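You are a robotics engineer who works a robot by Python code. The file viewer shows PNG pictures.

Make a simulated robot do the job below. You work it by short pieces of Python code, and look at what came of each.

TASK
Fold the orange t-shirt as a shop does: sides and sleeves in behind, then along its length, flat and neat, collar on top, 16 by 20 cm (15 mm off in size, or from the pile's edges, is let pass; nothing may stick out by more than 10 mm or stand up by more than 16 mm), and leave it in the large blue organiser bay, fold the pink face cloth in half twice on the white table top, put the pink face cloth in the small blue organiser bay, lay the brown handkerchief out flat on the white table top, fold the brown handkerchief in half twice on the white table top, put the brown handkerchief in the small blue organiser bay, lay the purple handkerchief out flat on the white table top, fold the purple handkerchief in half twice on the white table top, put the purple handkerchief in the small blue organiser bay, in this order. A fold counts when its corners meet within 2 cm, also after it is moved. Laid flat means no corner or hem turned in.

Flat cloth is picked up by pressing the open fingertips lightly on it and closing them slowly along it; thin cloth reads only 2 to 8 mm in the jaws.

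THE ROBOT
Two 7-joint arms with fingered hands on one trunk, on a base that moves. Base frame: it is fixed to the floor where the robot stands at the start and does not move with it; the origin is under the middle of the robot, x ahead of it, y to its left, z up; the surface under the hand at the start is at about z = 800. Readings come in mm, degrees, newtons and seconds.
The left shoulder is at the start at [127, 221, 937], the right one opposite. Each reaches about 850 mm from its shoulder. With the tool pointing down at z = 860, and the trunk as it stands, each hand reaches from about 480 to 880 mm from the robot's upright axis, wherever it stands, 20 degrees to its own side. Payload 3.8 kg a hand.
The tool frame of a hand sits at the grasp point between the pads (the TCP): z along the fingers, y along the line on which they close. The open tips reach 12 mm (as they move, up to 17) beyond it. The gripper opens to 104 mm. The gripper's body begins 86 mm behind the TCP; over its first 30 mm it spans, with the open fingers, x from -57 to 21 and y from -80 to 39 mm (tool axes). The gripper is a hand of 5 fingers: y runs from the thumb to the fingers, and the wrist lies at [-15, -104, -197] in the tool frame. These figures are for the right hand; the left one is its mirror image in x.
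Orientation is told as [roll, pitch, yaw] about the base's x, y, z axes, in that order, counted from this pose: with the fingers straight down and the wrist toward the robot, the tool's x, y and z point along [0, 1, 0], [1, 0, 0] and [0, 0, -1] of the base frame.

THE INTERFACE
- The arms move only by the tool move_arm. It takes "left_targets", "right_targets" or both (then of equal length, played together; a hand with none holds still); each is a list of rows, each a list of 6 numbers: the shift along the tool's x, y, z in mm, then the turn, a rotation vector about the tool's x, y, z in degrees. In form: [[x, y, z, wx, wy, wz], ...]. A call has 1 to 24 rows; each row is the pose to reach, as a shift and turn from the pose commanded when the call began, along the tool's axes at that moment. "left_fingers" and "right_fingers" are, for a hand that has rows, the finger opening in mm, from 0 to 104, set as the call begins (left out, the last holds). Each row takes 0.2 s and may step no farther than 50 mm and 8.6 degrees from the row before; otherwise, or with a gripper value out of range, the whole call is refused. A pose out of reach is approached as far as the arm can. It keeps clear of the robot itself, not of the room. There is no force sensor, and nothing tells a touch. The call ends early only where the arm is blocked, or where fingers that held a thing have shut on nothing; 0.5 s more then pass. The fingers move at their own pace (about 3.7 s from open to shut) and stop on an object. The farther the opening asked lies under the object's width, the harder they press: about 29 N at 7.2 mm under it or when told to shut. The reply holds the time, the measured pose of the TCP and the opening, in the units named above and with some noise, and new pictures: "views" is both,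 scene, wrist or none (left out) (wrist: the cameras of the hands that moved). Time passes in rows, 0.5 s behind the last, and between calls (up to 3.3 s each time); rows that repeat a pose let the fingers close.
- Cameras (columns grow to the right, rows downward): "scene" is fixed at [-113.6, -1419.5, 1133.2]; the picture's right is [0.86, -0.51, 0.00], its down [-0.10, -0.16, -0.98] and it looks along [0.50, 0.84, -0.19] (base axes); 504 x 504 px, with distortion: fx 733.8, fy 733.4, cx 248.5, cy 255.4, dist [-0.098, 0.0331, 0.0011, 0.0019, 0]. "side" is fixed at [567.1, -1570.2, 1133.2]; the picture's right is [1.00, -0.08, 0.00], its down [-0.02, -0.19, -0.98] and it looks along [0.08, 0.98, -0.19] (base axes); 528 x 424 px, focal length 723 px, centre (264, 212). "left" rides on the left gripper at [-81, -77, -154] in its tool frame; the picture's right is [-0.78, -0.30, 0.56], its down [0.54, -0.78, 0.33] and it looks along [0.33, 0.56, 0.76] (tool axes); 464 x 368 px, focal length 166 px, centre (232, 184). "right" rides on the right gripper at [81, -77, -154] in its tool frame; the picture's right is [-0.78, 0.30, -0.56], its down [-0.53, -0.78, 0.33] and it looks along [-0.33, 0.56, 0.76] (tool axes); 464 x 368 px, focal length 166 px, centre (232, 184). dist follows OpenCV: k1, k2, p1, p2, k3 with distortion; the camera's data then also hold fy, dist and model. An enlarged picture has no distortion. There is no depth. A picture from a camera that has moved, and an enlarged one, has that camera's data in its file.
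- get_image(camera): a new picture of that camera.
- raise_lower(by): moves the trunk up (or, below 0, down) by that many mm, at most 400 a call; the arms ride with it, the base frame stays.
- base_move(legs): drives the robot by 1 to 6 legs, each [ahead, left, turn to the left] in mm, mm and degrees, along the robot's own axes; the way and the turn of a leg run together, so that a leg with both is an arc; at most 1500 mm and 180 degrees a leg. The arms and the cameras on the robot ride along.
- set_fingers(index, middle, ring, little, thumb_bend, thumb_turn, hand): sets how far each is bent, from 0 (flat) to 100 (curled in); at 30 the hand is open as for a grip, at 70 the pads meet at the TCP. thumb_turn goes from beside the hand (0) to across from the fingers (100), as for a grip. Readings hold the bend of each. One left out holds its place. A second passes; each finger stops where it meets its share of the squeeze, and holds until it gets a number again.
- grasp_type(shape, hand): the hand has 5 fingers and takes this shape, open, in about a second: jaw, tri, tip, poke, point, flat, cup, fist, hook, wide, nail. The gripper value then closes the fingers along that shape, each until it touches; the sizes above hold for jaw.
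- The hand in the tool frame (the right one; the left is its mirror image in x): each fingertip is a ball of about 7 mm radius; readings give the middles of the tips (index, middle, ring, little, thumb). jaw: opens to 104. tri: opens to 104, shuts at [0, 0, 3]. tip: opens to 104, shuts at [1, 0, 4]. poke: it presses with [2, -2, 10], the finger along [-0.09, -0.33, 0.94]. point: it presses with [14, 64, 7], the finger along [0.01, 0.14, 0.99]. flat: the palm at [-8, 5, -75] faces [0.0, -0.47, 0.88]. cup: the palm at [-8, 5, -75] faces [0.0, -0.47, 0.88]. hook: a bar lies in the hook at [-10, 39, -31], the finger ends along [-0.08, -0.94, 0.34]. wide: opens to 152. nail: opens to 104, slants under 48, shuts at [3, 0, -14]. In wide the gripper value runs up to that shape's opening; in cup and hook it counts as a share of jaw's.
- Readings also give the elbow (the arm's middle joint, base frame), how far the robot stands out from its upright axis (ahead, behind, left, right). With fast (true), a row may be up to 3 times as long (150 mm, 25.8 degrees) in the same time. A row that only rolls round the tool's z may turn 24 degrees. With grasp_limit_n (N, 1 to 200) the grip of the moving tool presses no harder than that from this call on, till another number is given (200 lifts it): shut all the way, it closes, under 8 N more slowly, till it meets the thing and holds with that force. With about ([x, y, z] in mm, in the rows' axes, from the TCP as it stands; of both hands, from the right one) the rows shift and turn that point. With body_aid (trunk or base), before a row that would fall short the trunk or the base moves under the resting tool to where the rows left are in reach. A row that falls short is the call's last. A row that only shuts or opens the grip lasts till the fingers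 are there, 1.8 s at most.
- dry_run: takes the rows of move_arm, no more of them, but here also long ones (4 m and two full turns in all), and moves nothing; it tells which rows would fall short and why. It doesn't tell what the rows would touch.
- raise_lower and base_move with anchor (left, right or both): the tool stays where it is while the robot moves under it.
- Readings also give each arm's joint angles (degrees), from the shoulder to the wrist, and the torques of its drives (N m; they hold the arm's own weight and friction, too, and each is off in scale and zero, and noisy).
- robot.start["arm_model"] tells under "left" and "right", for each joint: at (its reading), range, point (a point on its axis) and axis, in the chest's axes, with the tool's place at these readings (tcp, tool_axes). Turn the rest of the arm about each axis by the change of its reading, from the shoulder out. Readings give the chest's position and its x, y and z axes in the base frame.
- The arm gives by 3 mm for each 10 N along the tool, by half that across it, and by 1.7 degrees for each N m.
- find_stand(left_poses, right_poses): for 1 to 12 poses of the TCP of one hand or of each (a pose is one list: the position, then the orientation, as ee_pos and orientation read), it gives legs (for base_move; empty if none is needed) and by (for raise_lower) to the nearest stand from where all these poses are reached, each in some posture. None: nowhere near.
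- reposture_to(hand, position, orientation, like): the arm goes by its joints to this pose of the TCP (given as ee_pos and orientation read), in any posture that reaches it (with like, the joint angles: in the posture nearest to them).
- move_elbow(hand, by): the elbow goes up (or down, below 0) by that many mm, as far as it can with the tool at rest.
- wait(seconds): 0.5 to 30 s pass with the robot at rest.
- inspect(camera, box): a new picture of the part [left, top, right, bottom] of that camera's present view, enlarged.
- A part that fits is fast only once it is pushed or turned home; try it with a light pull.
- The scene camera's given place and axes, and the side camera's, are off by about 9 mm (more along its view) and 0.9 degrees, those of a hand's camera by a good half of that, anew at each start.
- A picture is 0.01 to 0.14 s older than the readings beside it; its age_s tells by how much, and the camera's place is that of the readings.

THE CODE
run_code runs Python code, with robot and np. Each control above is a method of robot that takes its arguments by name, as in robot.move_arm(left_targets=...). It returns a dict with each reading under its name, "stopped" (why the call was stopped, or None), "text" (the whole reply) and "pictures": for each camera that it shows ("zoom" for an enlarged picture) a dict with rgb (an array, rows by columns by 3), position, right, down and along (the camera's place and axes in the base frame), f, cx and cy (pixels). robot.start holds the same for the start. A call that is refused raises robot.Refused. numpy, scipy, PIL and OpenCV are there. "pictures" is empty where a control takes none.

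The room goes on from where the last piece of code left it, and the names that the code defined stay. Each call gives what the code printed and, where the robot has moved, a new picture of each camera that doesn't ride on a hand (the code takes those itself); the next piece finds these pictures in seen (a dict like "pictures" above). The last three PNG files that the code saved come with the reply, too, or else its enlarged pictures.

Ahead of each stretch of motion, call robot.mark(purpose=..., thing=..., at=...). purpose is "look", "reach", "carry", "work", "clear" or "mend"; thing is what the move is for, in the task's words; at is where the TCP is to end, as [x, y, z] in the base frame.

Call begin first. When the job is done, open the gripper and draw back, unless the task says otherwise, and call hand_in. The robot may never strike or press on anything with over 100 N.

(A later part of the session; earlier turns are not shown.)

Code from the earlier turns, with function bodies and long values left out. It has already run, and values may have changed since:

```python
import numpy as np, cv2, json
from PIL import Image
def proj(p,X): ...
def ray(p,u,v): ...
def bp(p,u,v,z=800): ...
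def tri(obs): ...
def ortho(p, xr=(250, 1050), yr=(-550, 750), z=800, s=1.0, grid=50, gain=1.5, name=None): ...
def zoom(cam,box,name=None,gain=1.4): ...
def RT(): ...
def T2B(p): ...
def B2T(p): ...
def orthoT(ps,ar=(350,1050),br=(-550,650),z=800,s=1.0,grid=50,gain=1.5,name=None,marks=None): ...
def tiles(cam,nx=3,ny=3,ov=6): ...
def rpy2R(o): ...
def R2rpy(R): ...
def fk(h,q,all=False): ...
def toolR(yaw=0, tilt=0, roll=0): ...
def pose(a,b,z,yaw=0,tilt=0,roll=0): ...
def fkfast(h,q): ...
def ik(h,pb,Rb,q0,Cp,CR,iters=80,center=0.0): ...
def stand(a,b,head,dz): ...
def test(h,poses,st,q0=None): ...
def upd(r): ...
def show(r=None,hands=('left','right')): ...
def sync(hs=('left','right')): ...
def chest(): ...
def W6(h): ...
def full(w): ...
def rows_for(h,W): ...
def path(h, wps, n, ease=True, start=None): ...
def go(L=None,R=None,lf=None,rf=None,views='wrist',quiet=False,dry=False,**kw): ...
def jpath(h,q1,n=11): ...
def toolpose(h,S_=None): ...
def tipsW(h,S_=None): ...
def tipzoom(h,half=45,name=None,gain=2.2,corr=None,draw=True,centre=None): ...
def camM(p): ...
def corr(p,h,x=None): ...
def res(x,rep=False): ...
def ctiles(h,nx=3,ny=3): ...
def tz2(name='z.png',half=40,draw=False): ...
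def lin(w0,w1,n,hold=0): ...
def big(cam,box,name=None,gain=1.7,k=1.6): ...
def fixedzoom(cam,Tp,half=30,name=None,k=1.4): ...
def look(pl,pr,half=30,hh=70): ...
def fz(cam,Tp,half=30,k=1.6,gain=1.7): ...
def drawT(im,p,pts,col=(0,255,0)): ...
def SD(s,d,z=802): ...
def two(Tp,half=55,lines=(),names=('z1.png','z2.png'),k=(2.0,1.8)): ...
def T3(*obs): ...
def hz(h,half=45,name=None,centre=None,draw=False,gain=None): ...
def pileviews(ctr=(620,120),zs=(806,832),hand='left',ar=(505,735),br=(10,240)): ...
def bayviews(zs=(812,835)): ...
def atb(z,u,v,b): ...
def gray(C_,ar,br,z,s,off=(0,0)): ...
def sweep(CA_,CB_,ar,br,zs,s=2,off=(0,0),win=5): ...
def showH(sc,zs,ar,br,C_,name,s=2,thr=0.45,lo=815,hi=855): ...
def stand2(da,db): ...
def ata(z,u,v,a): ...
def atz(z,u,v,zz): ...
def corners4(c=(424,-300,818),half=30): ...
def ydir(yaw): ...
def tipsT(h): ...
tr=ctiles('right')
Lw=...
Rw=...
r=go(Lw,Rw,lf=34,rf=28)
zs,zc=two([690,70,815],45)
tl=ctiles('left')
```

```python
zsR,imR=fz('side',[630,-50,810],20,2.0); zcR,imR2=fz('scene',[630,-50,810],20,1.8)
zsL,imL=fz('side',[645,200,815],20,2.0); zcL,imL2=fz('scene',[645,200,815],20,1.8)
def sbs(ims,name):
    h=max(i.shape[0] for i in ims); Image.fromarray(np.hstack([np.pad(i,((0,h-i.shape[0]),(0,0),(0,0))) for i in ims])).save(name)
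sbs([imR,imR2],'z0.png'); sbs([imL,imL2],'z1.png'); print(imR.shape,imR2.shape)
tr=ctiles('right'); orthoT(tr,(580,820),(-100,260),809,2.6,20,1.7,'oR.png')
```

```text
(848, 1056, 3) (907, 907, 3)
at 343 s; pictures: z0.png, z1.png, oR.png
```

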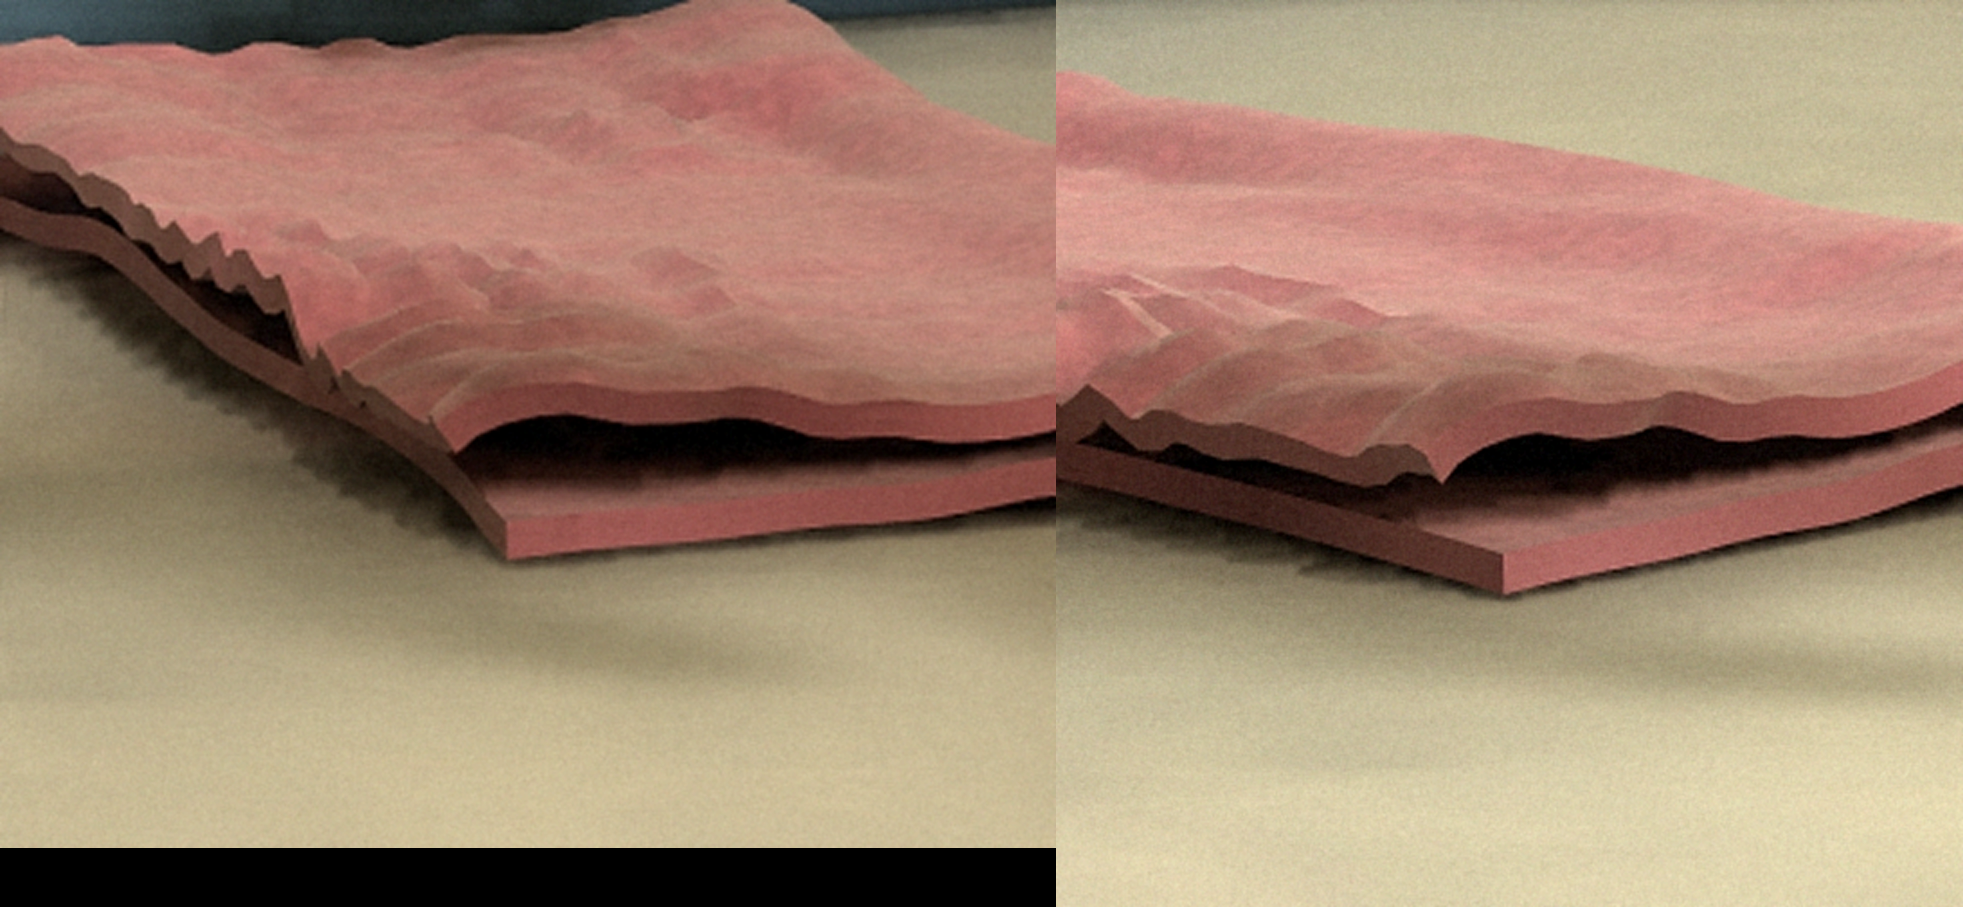

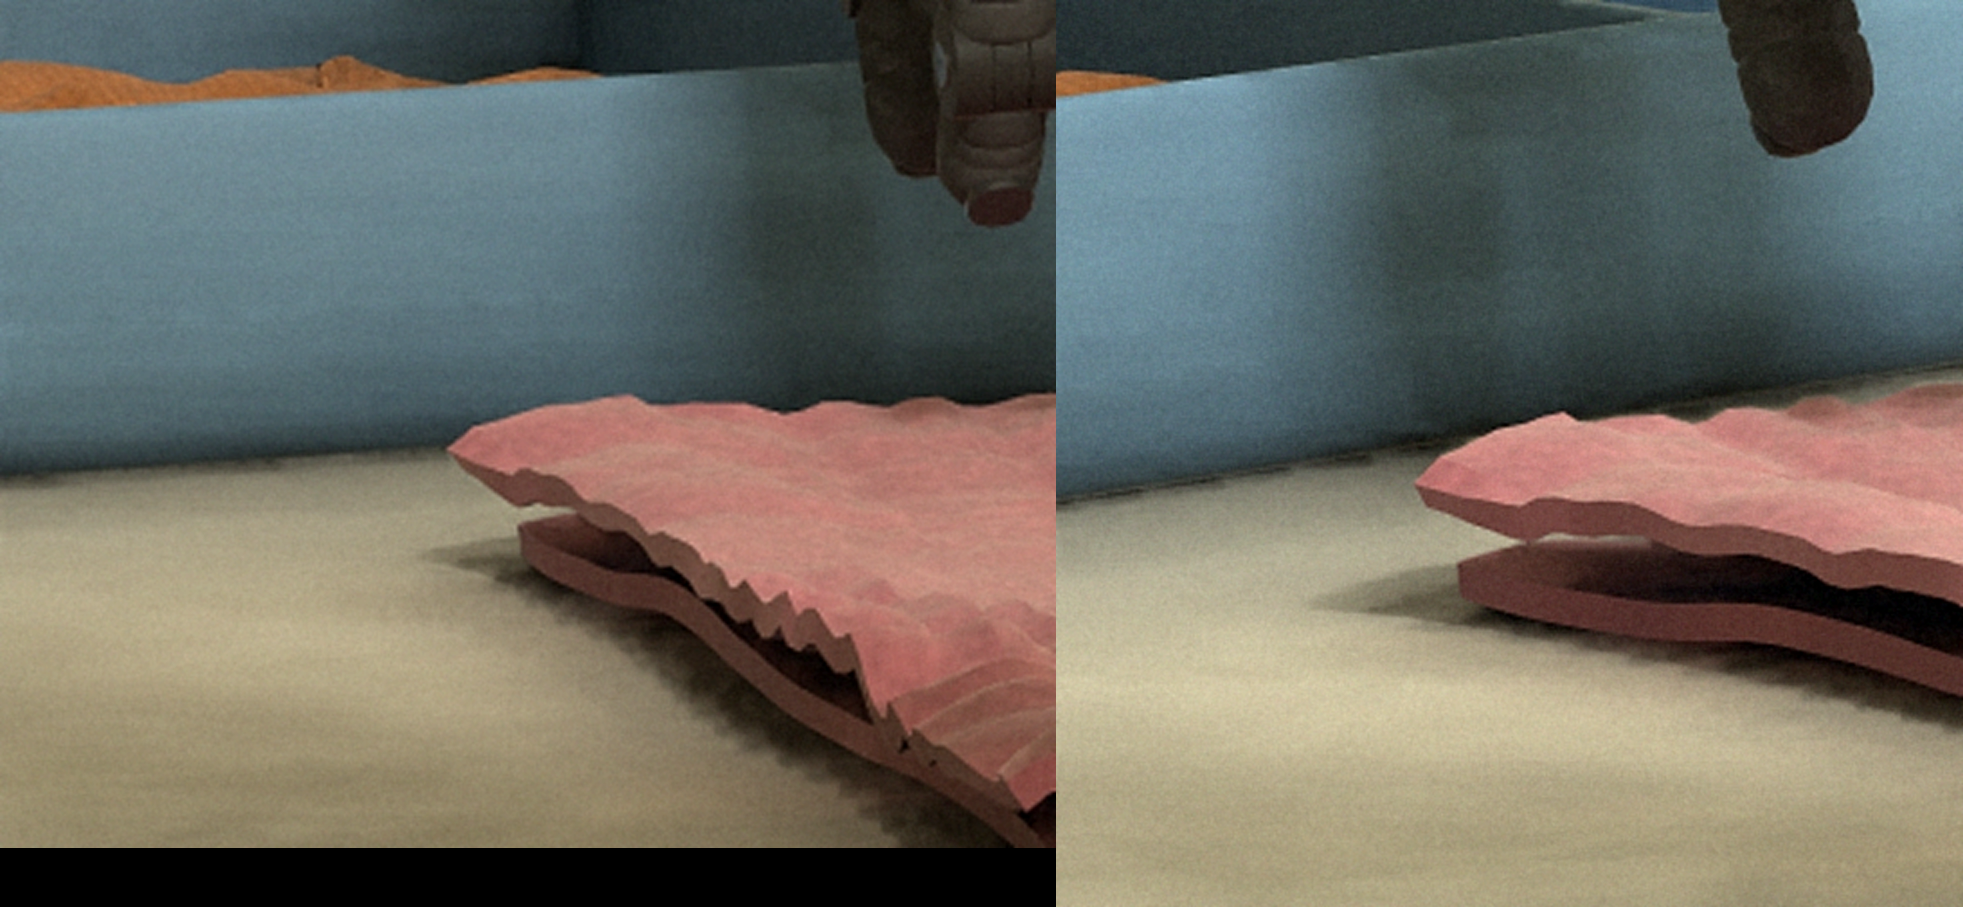

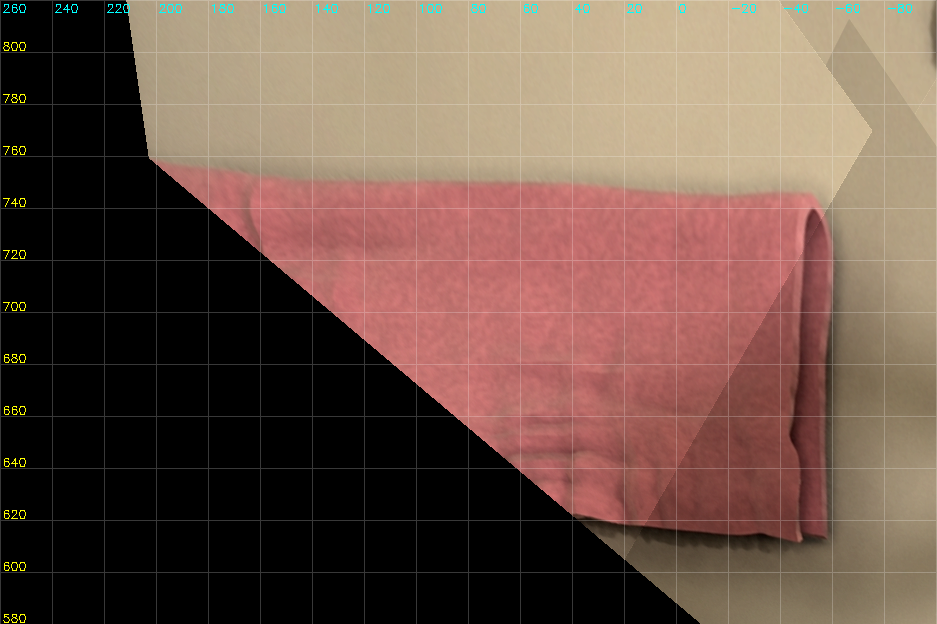

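```python
c3=T3((zsR,455,440),(zcR,387,470)); c4=T3((zsR,508,538),(zcR,448,574))
c1=T3((zsL,448,452),(zcL,360,494)); c2=T3((zsL,520,540),(zcL,404,580))
print(np.linalg.norm(c3-c4),np.linalg.norm(c1-c2))
zl0,_=hz('left',70,'hl.png',centre=[695,190,815])
orthoT(zl0,(620,780),(130,240),815,6.0,10,2.5,'oL.png')
print(np.round(tipsT('left'),1))
```

```text
[619.5 -48.6 810.6] [array([-0.7, -0.8]), array([1.2, 0.3])]
[624.4 -52.6 799.3] [array([-0.7,  0.3]), array([ 1.2, -0.9])]
[632.4 202.1 812.4] [array([-0.7,  2.9]), array([ 1. , -3.7])]
[644.4 209.4 799.3] [array([-0.7, -0.6]), array([1.2, 0.1])]
12.892674888508358 19.21804835563834
[[689.8 159.2 858.6]
 [706.4 158.3 859.2]
 [721.7 156.4 863.4]
 [737.8 155.2 875.1]
 [697.8 207.8 858.9]]
at 343 s; pictures: hl.png, oL.png
```

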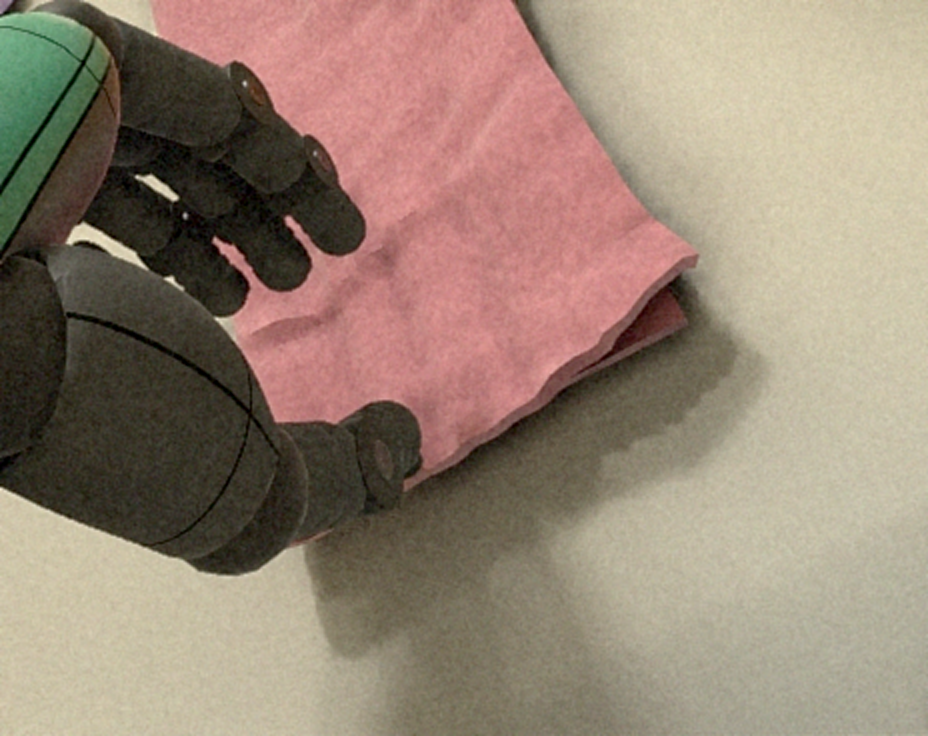

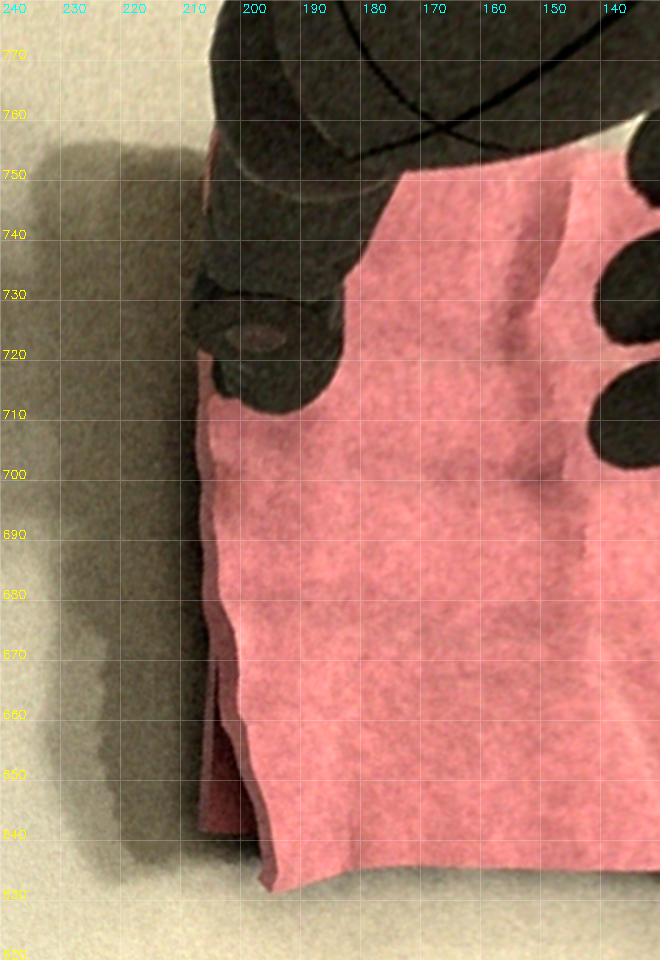

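```python
robot.mark(purpose='reach',thing='pink face cloth',at=list(map(float,T2B([682,-18,820]))))
Lw=path('left',[[690,90,868,-93,1,0],[683,-5,858,-93,1,0],[682,-18,840,-93,1,0]],9)
r=go(Lw,None,dry=True)
if 'every row' in r['text']:
    r=go(Lw,None,lf=35)
    zl0,_=hz('left',70,'hl.png',centre=[683,-25,815])
    orthoT(zl0,(600,770),(-80,40),816,5.5,10,2.5,'oL.png')
    print(np.round(tipsT('left'),1))
    zs,zc=two([683,-40,818],25)
```

```text
every row is in reach
left fingertips at the last pose, as now bent (base frame): [[651.0, 179.0, 837.0], [667.0, 184.0, 837.0], [683.0, 188.0, 841.0], [699.0, 191.0, 853.0], [643.0, 228.0, 837.0]]
t 345.3 base [86.4, 8.9, 19.5] chest [116.7, 16.5, 1104.8] 11.5
left T [681.7 -18.3 840.2] rpyT [  0.   -0.8 -92.8] w 33.9 q [82, 18, -66, 62, 97, -75, -58] elb [ 426.  267. 1014.]
    left meas-cmd [-0.3 -0.3  0.2] tips [[-5.9, 24.2, 4.5], [10.7, 24.3, 3.9], [26.1, 25.5, -0.3], [-0.4, -24.7, 3.4]] tq [11.62, -0.21, 8.38, 2.12, 0.93, 0.35, -0.01]
[[674.6 -42.3 836. ]
 [691.2 -43.2 836.6]
 [706.5 -45.1 840.9]
 [724.1 -47.8 852.6]
 [682.5   6.3 836.5]]
at 345 s; pictures: scene, side, oL.png, z1.png, z2.png
```

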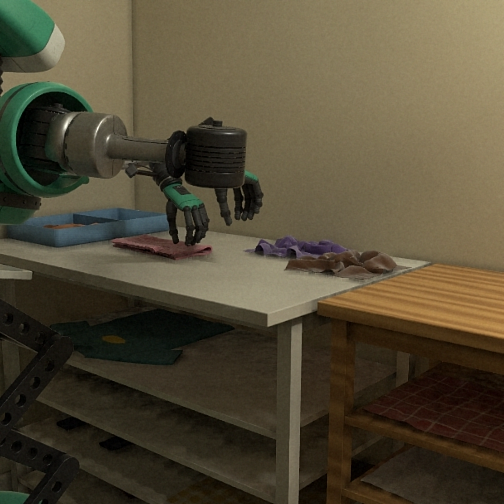

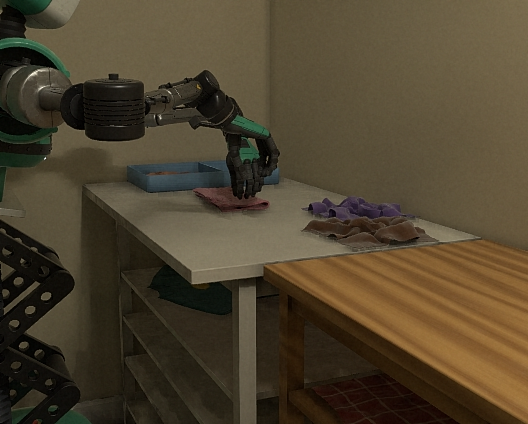

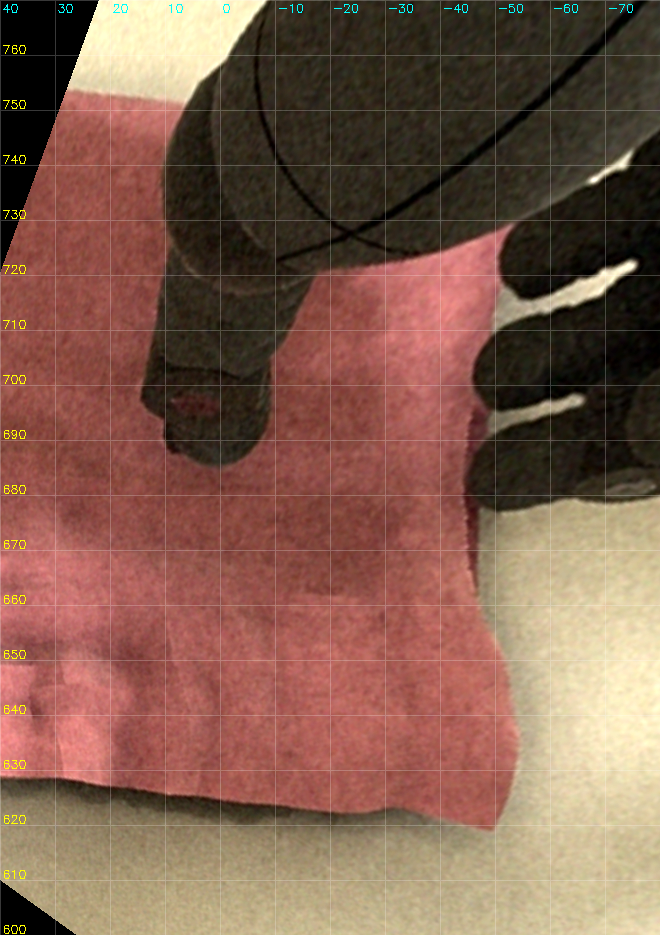

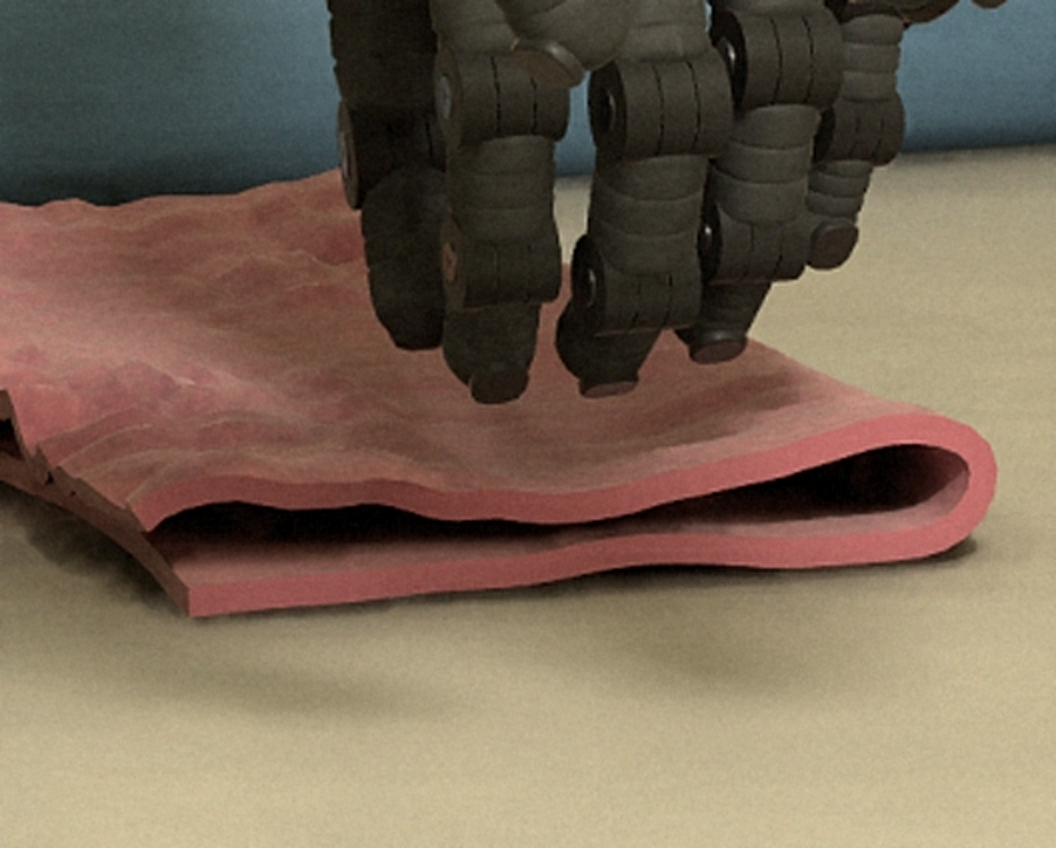

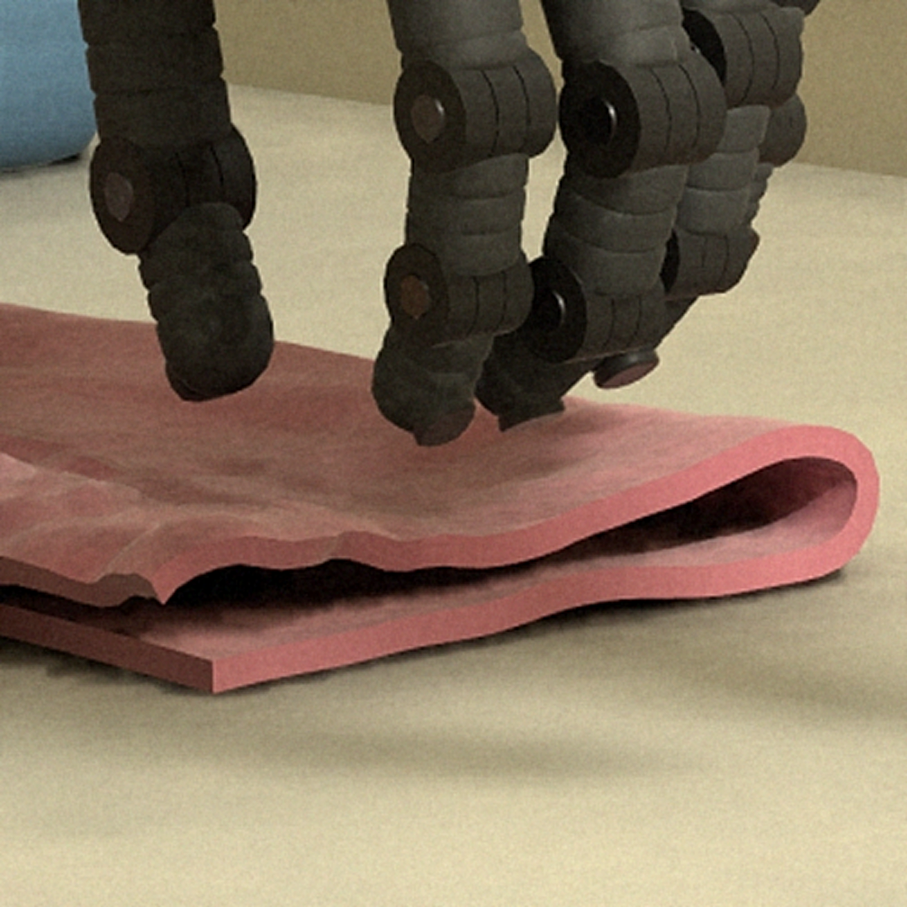

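```python
r=go(lin(W6('left'),[683,-15.5,817.5,-93,1,0],3,1),None)
print(np.round(tipsT('left'),1))
zs,zc=two([683,-40,818],25)
```

```text
t 346.6 base [86.4, 8.9, 19.5] chest [116.1, 16.3, 1104.9] 11.4
left T [682.4 -16.7 820.4] rpyT [  0.2  -0.9 -92.9] w 35.0 q [80, 18, -66, 60, 96, -73, -60] elb [ 423.  265. 1006.]
    left meas-cmd [-0.6 -1.2  2.9] tips [[-5.9, 24.2, 4.5], [11.5, 23.8, 3.5], [26.1, 25.5, -0.3], [-0.4, -24.7, 3.4]] tq [10.54, -0.54, 6.15, 1.6, 0.26, 0.3, 0.0]
[[675.2 -40.6 816.3]
 [692.6 -41.1 817.3]
 [707.1 -43.4 821.2]
 [724.7 -46.1 833. ]
 [683.2   8.  816.6]]
at 347 s; pictures: scene, side, z1.png, z2.png
```

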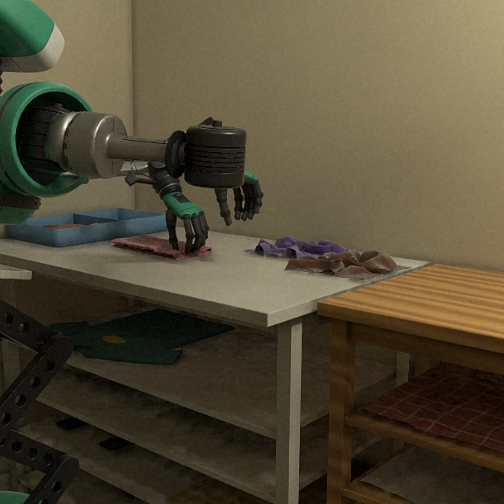

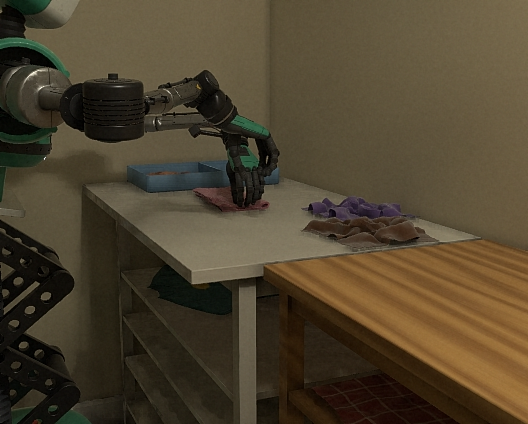

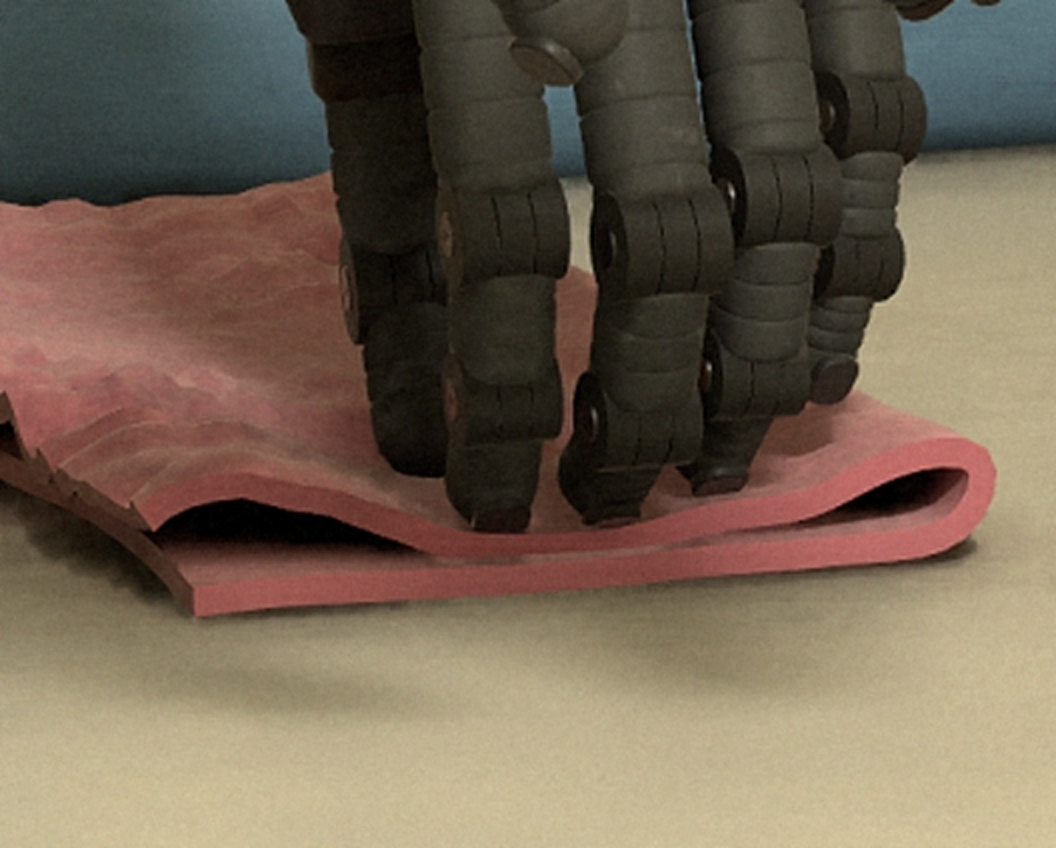

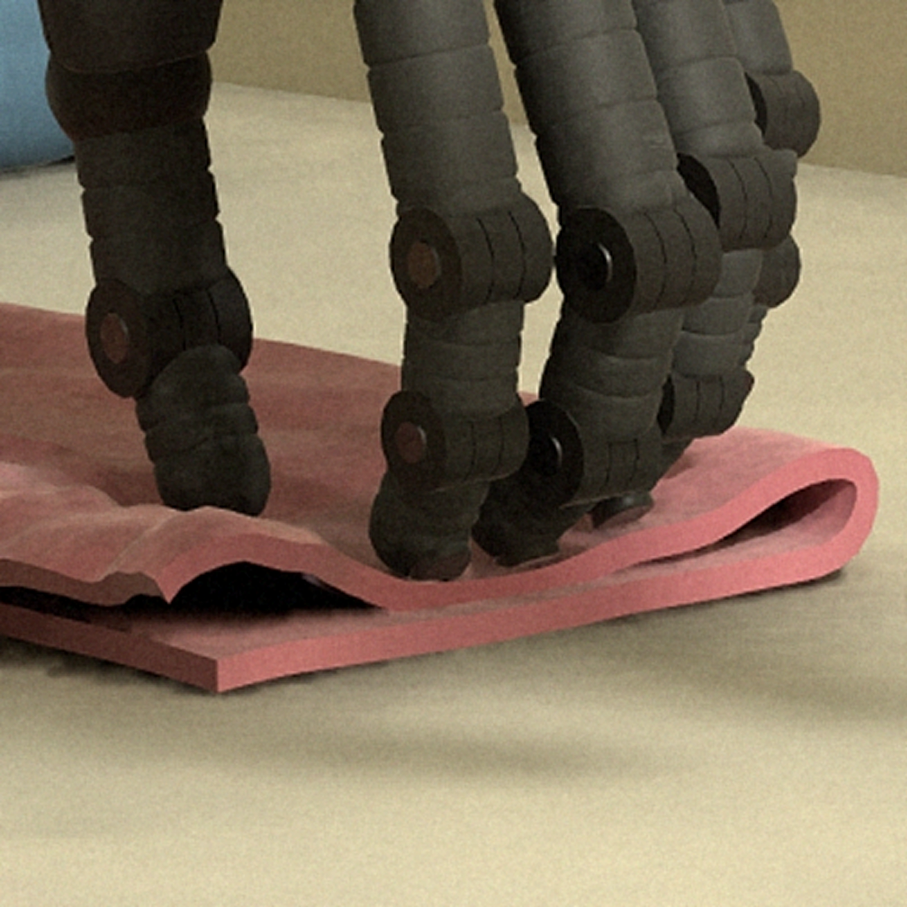

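```python
L0=W6('left')
r=go(lin(L0,L0-ydir(-93)*15,6,2),None,lf=0)
print(np.round(tipsT('left'),1))
zs,zc=two([683,-20,822],25); hz('left',45,'hl.png')
```

```text
t 348.7 base [86.4, 9.0, 19.6] chest [116.1, 16.3, 1104.9] 11.4
left T [683.3  -1.2 821.2] rpyT [  0.2  -0.9 -92.8] w 0.0 q [80, 20, -65, 61, 96, -74, -61] elb [ 420.  274. 1005.]
    left meas-cmd [-0.5 -0.7  3.7] tips [[-5.5, 6.2, 4.6], [12.2, 3.3, 4.1], [28.1, 0.2, -0.5], [1.3, -10.7, 3.6]] tq [10.05, -0.38, 5.61, 1.45, 0.41, -0.01, 0.0]
[[677.5  -7.2 816.7]
 [695.4  -5.2 817.2]
 [711.4  -2.8 821.8]
 [725.6  -4.6 833. ]
 [685.2   9.3 817.4]]
at 349 s; pictures: scene, side, z1.png, z2.png, hl.png
```

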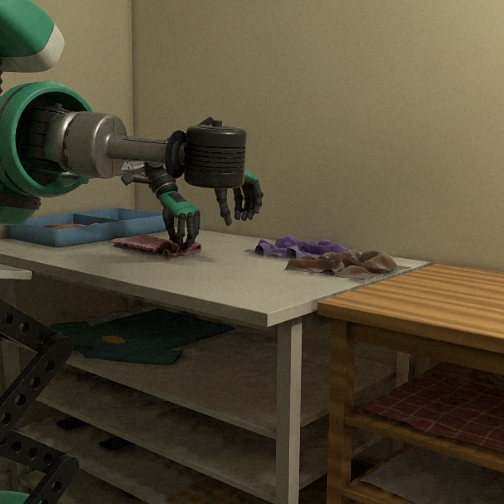

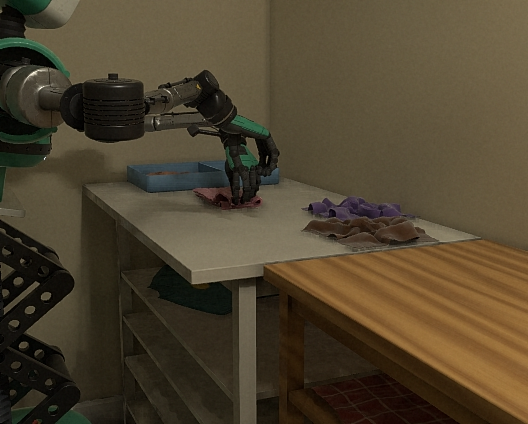

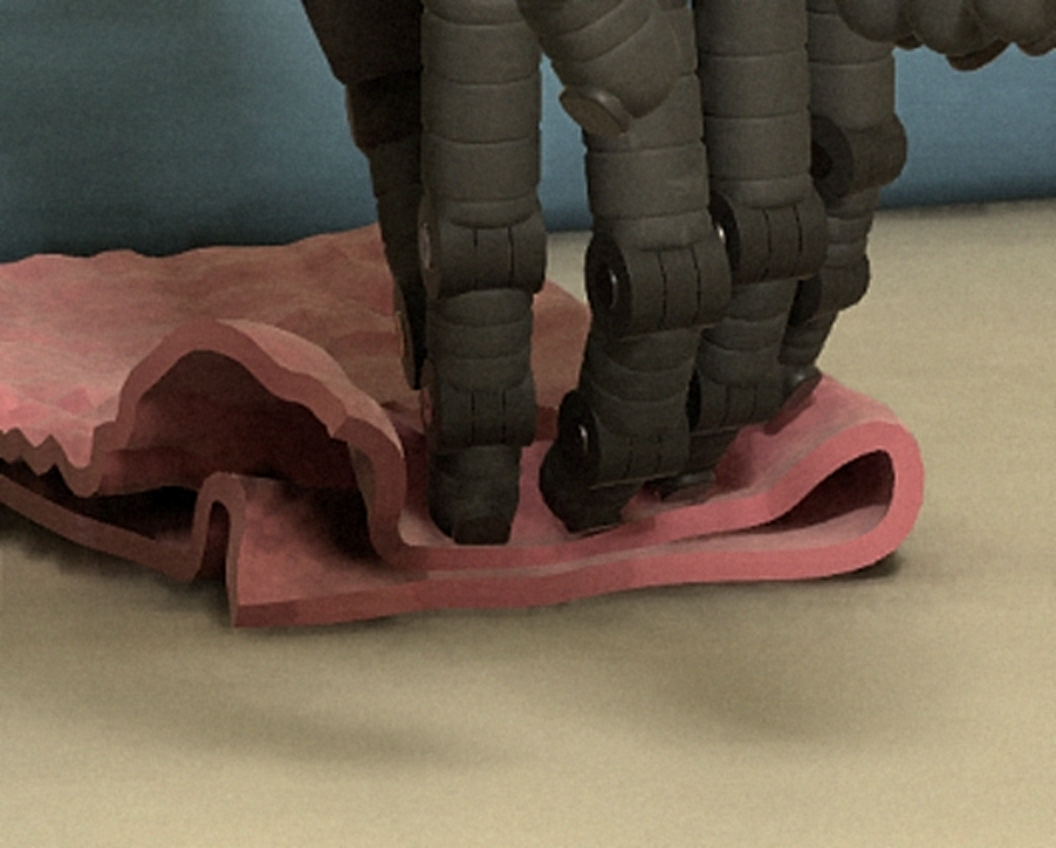

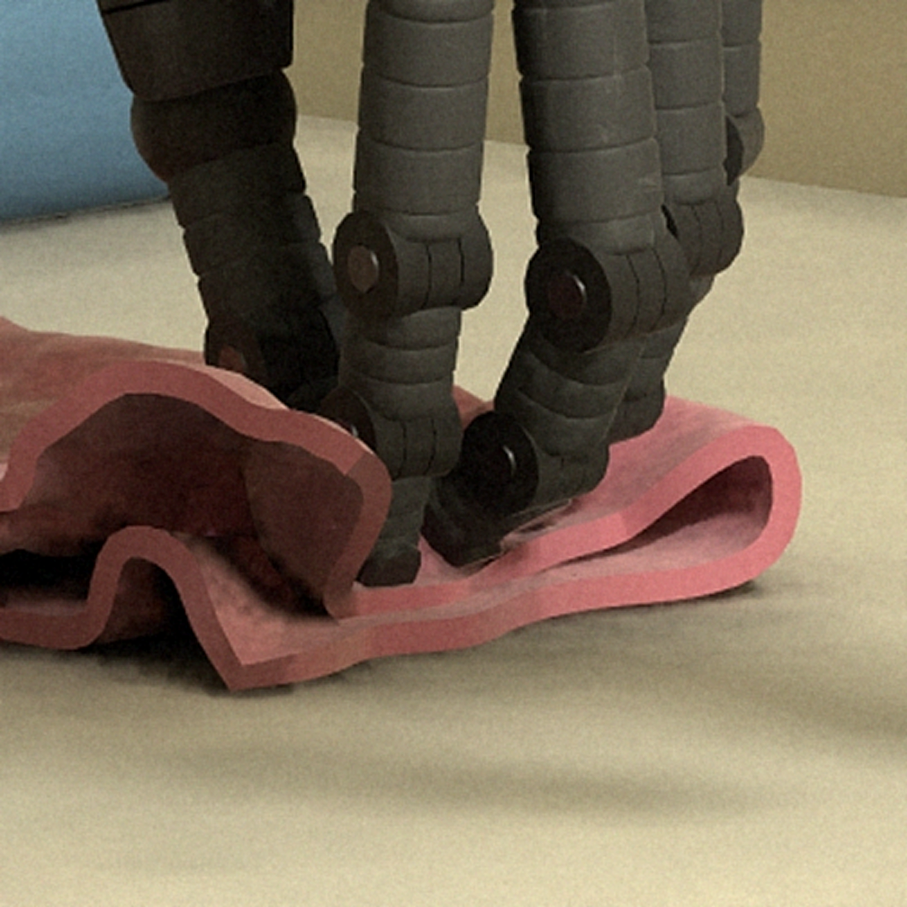

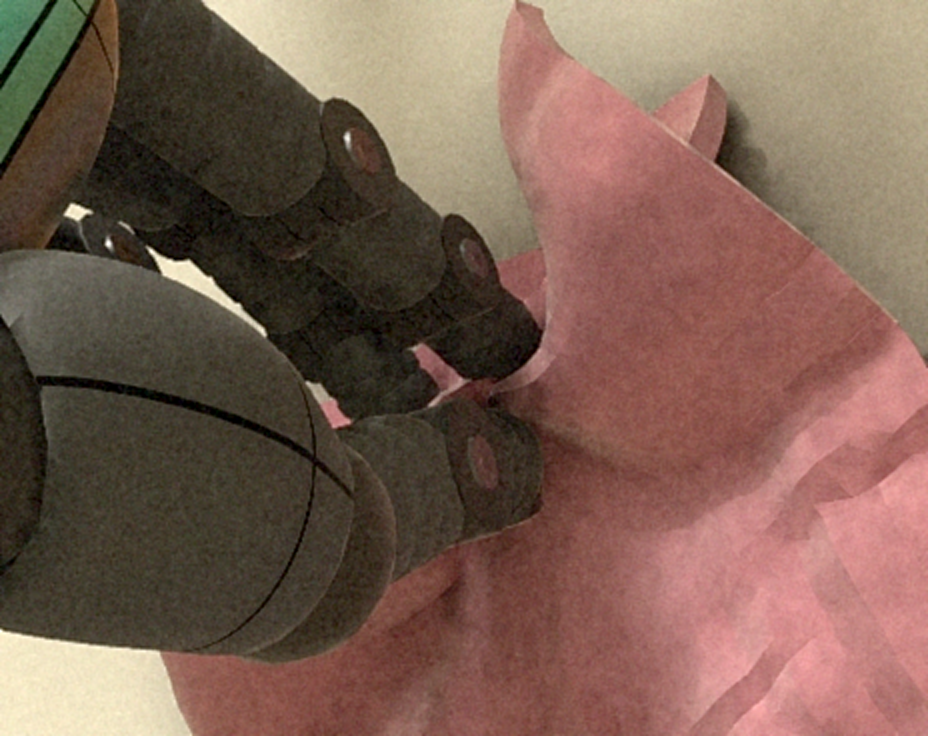

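```python
robot.mark(purpose='work',thing='pink face cloth',at=list(map(float,T2B([697,145,847]))))
Lw=path('left',[[684,5,845,-93,4,0],[687,35,880,-93,12,0],[690,75,896,-92.5,22,0]],7)
r=go(Lw,None,dry=True)
if 'every row' in r['text']:
    r=go(Lw,None)
    zs,zc=two([683,80,850],38); hz('left',70,'hl.png')
```

```text
every row is in reach
left fingertips at the last pose, as now bent (base frame): [[624.0, 286.0, 894.0], [641.0, 293.0, 895.0], [654.0, 303.0, 897.0], [667.0, 309.0, 909.0], [626.0, 302.0, 889.0]]
t 350.6 base [86.4, 8.9, 19.5] chest [116.6, 16.4, 1104.9] 11.4
left T [689.4  75.  896.6] rpyT [  0.1 -21.9 -92.3] w 0.0 q [76, 31, -51, 62, 115, -80, -72] elb [ 396.  332. 1001.]
    left meas-cmd [-0.6  0.   0.6] tips [[-7.1, 6.3, 5.0], [8.9, 4.7, 5.2], [28.1, 0.2, -0.5], [-0.3, -8.0, 3.5]] tq [11.7, 0.95, 8.53, 2.45, 1.67, 0.25, 0.02]
at 351 s; pictures: scene, side, z1.png, z2.png, hl.png
```

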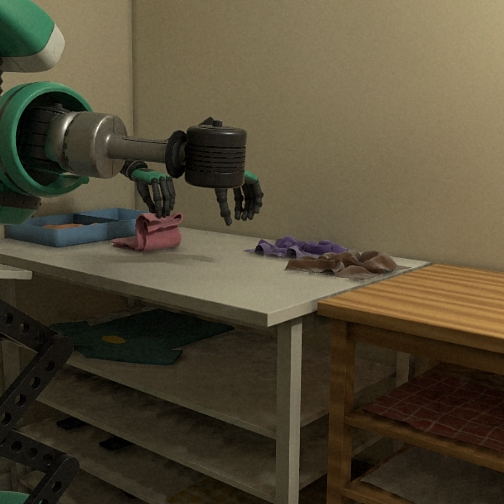

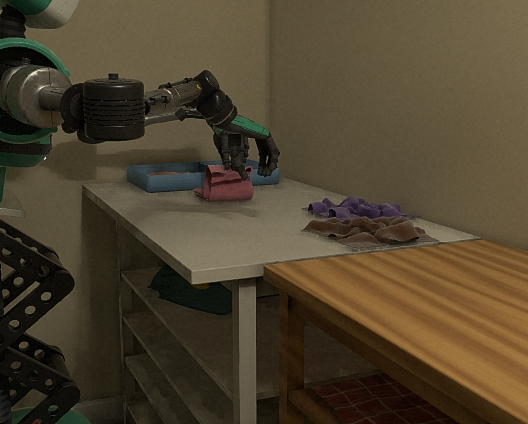

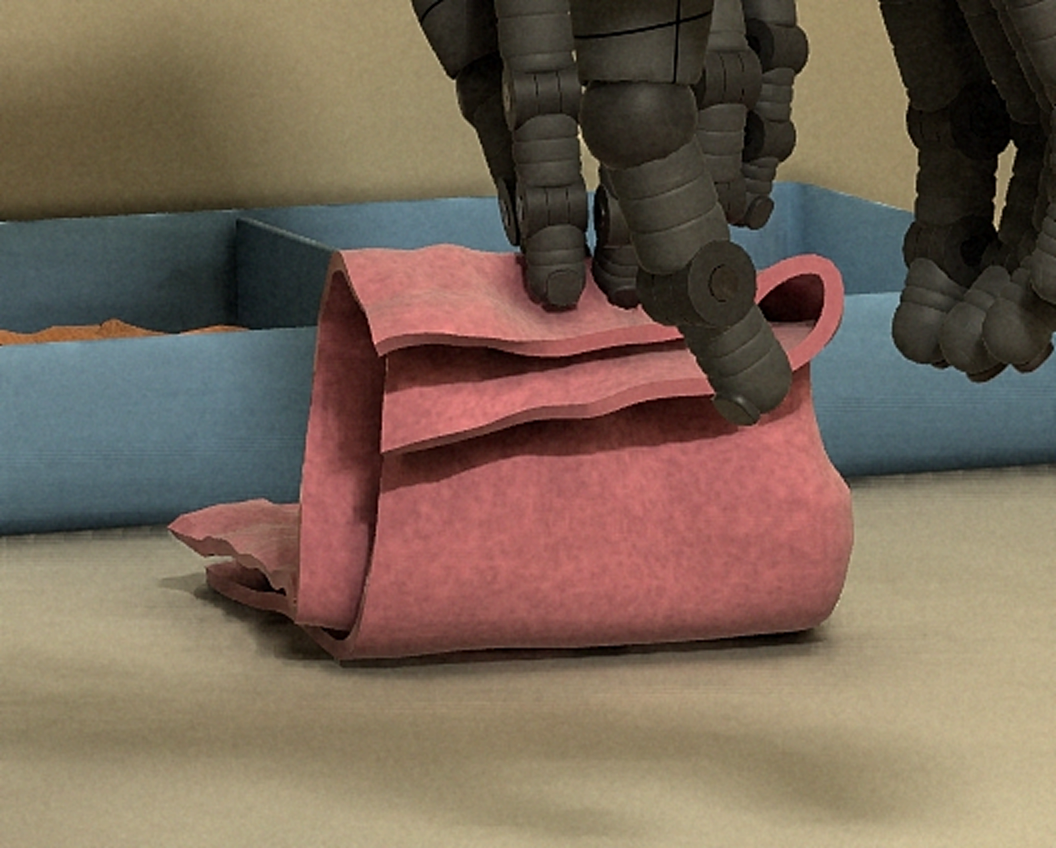

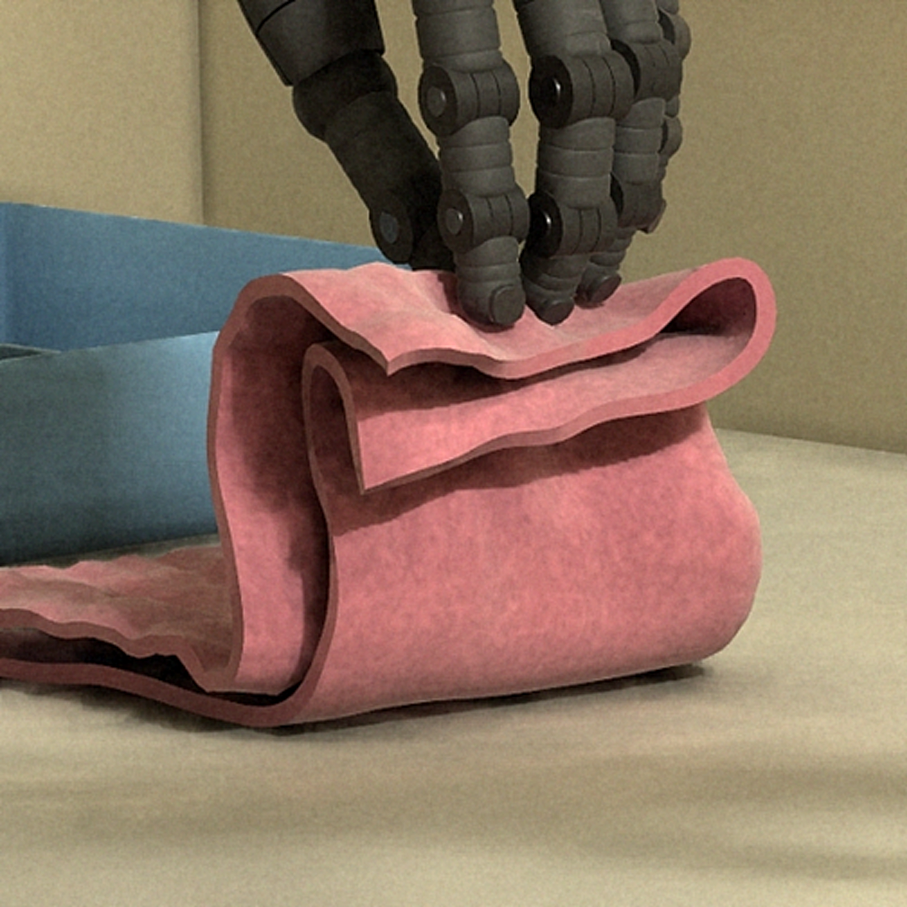

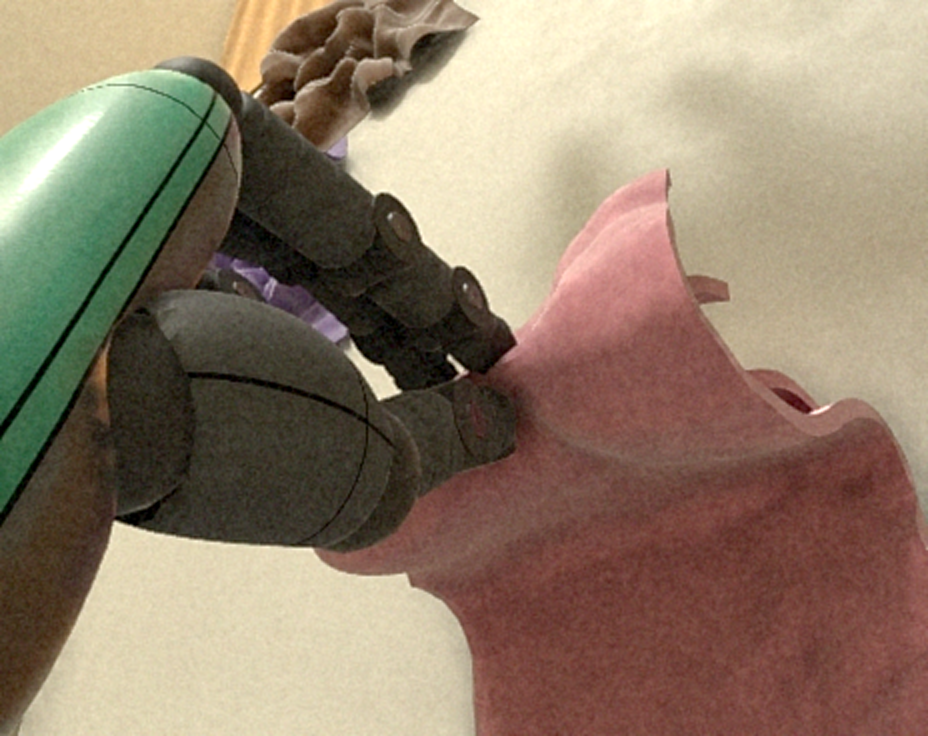

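```python
Lw=path('left',[[693,112,882,-92,32,0],[696,143,849,-92,40,0]],6)
r=go(Lw,None,dry=True)
if 'every row' in r['text']:
    r=go(Lw,None)
    zs,zc=two([670,140,830],32); zl0,_=hz('left',90,'hl.png',centre=[670,160,820])
```

```text
every row is in reach
left fingertips at the last pose, as now bent (base frame): [[607.0, 351.0, 851.0], [622.0, 357.0, 849.0], [638.0, 369.0, 850.0], [649.0, 379.0, 860.0], [610.0, 365.0, 842.0]]
t 352.8 base [86.4, 8.9, 19.5] chest [116.5, 16.4, 1105.0] 11.4
left T [695.3 142.6 849.7] rpyT [  0.  -39.9 -91.9] w 0.0 q [70, 28, -42, 37, 125, -92, -95] elb [392. 320. 978.]
    left meas-cmd [-0.7 -0.4  0.7] tips [[-7.1, 6.3, 5.0], [8.9, 4.7, 5.2], [28.1, 0.2, -0.5], [-0.3, -8.0, 3.5]] tq [11.85, 1.46, 4.99, 2.67, 1.67, -0.07, -0.01]
at 353 s; pictures: scene, side, z1.png, z2.png, hl.png
```

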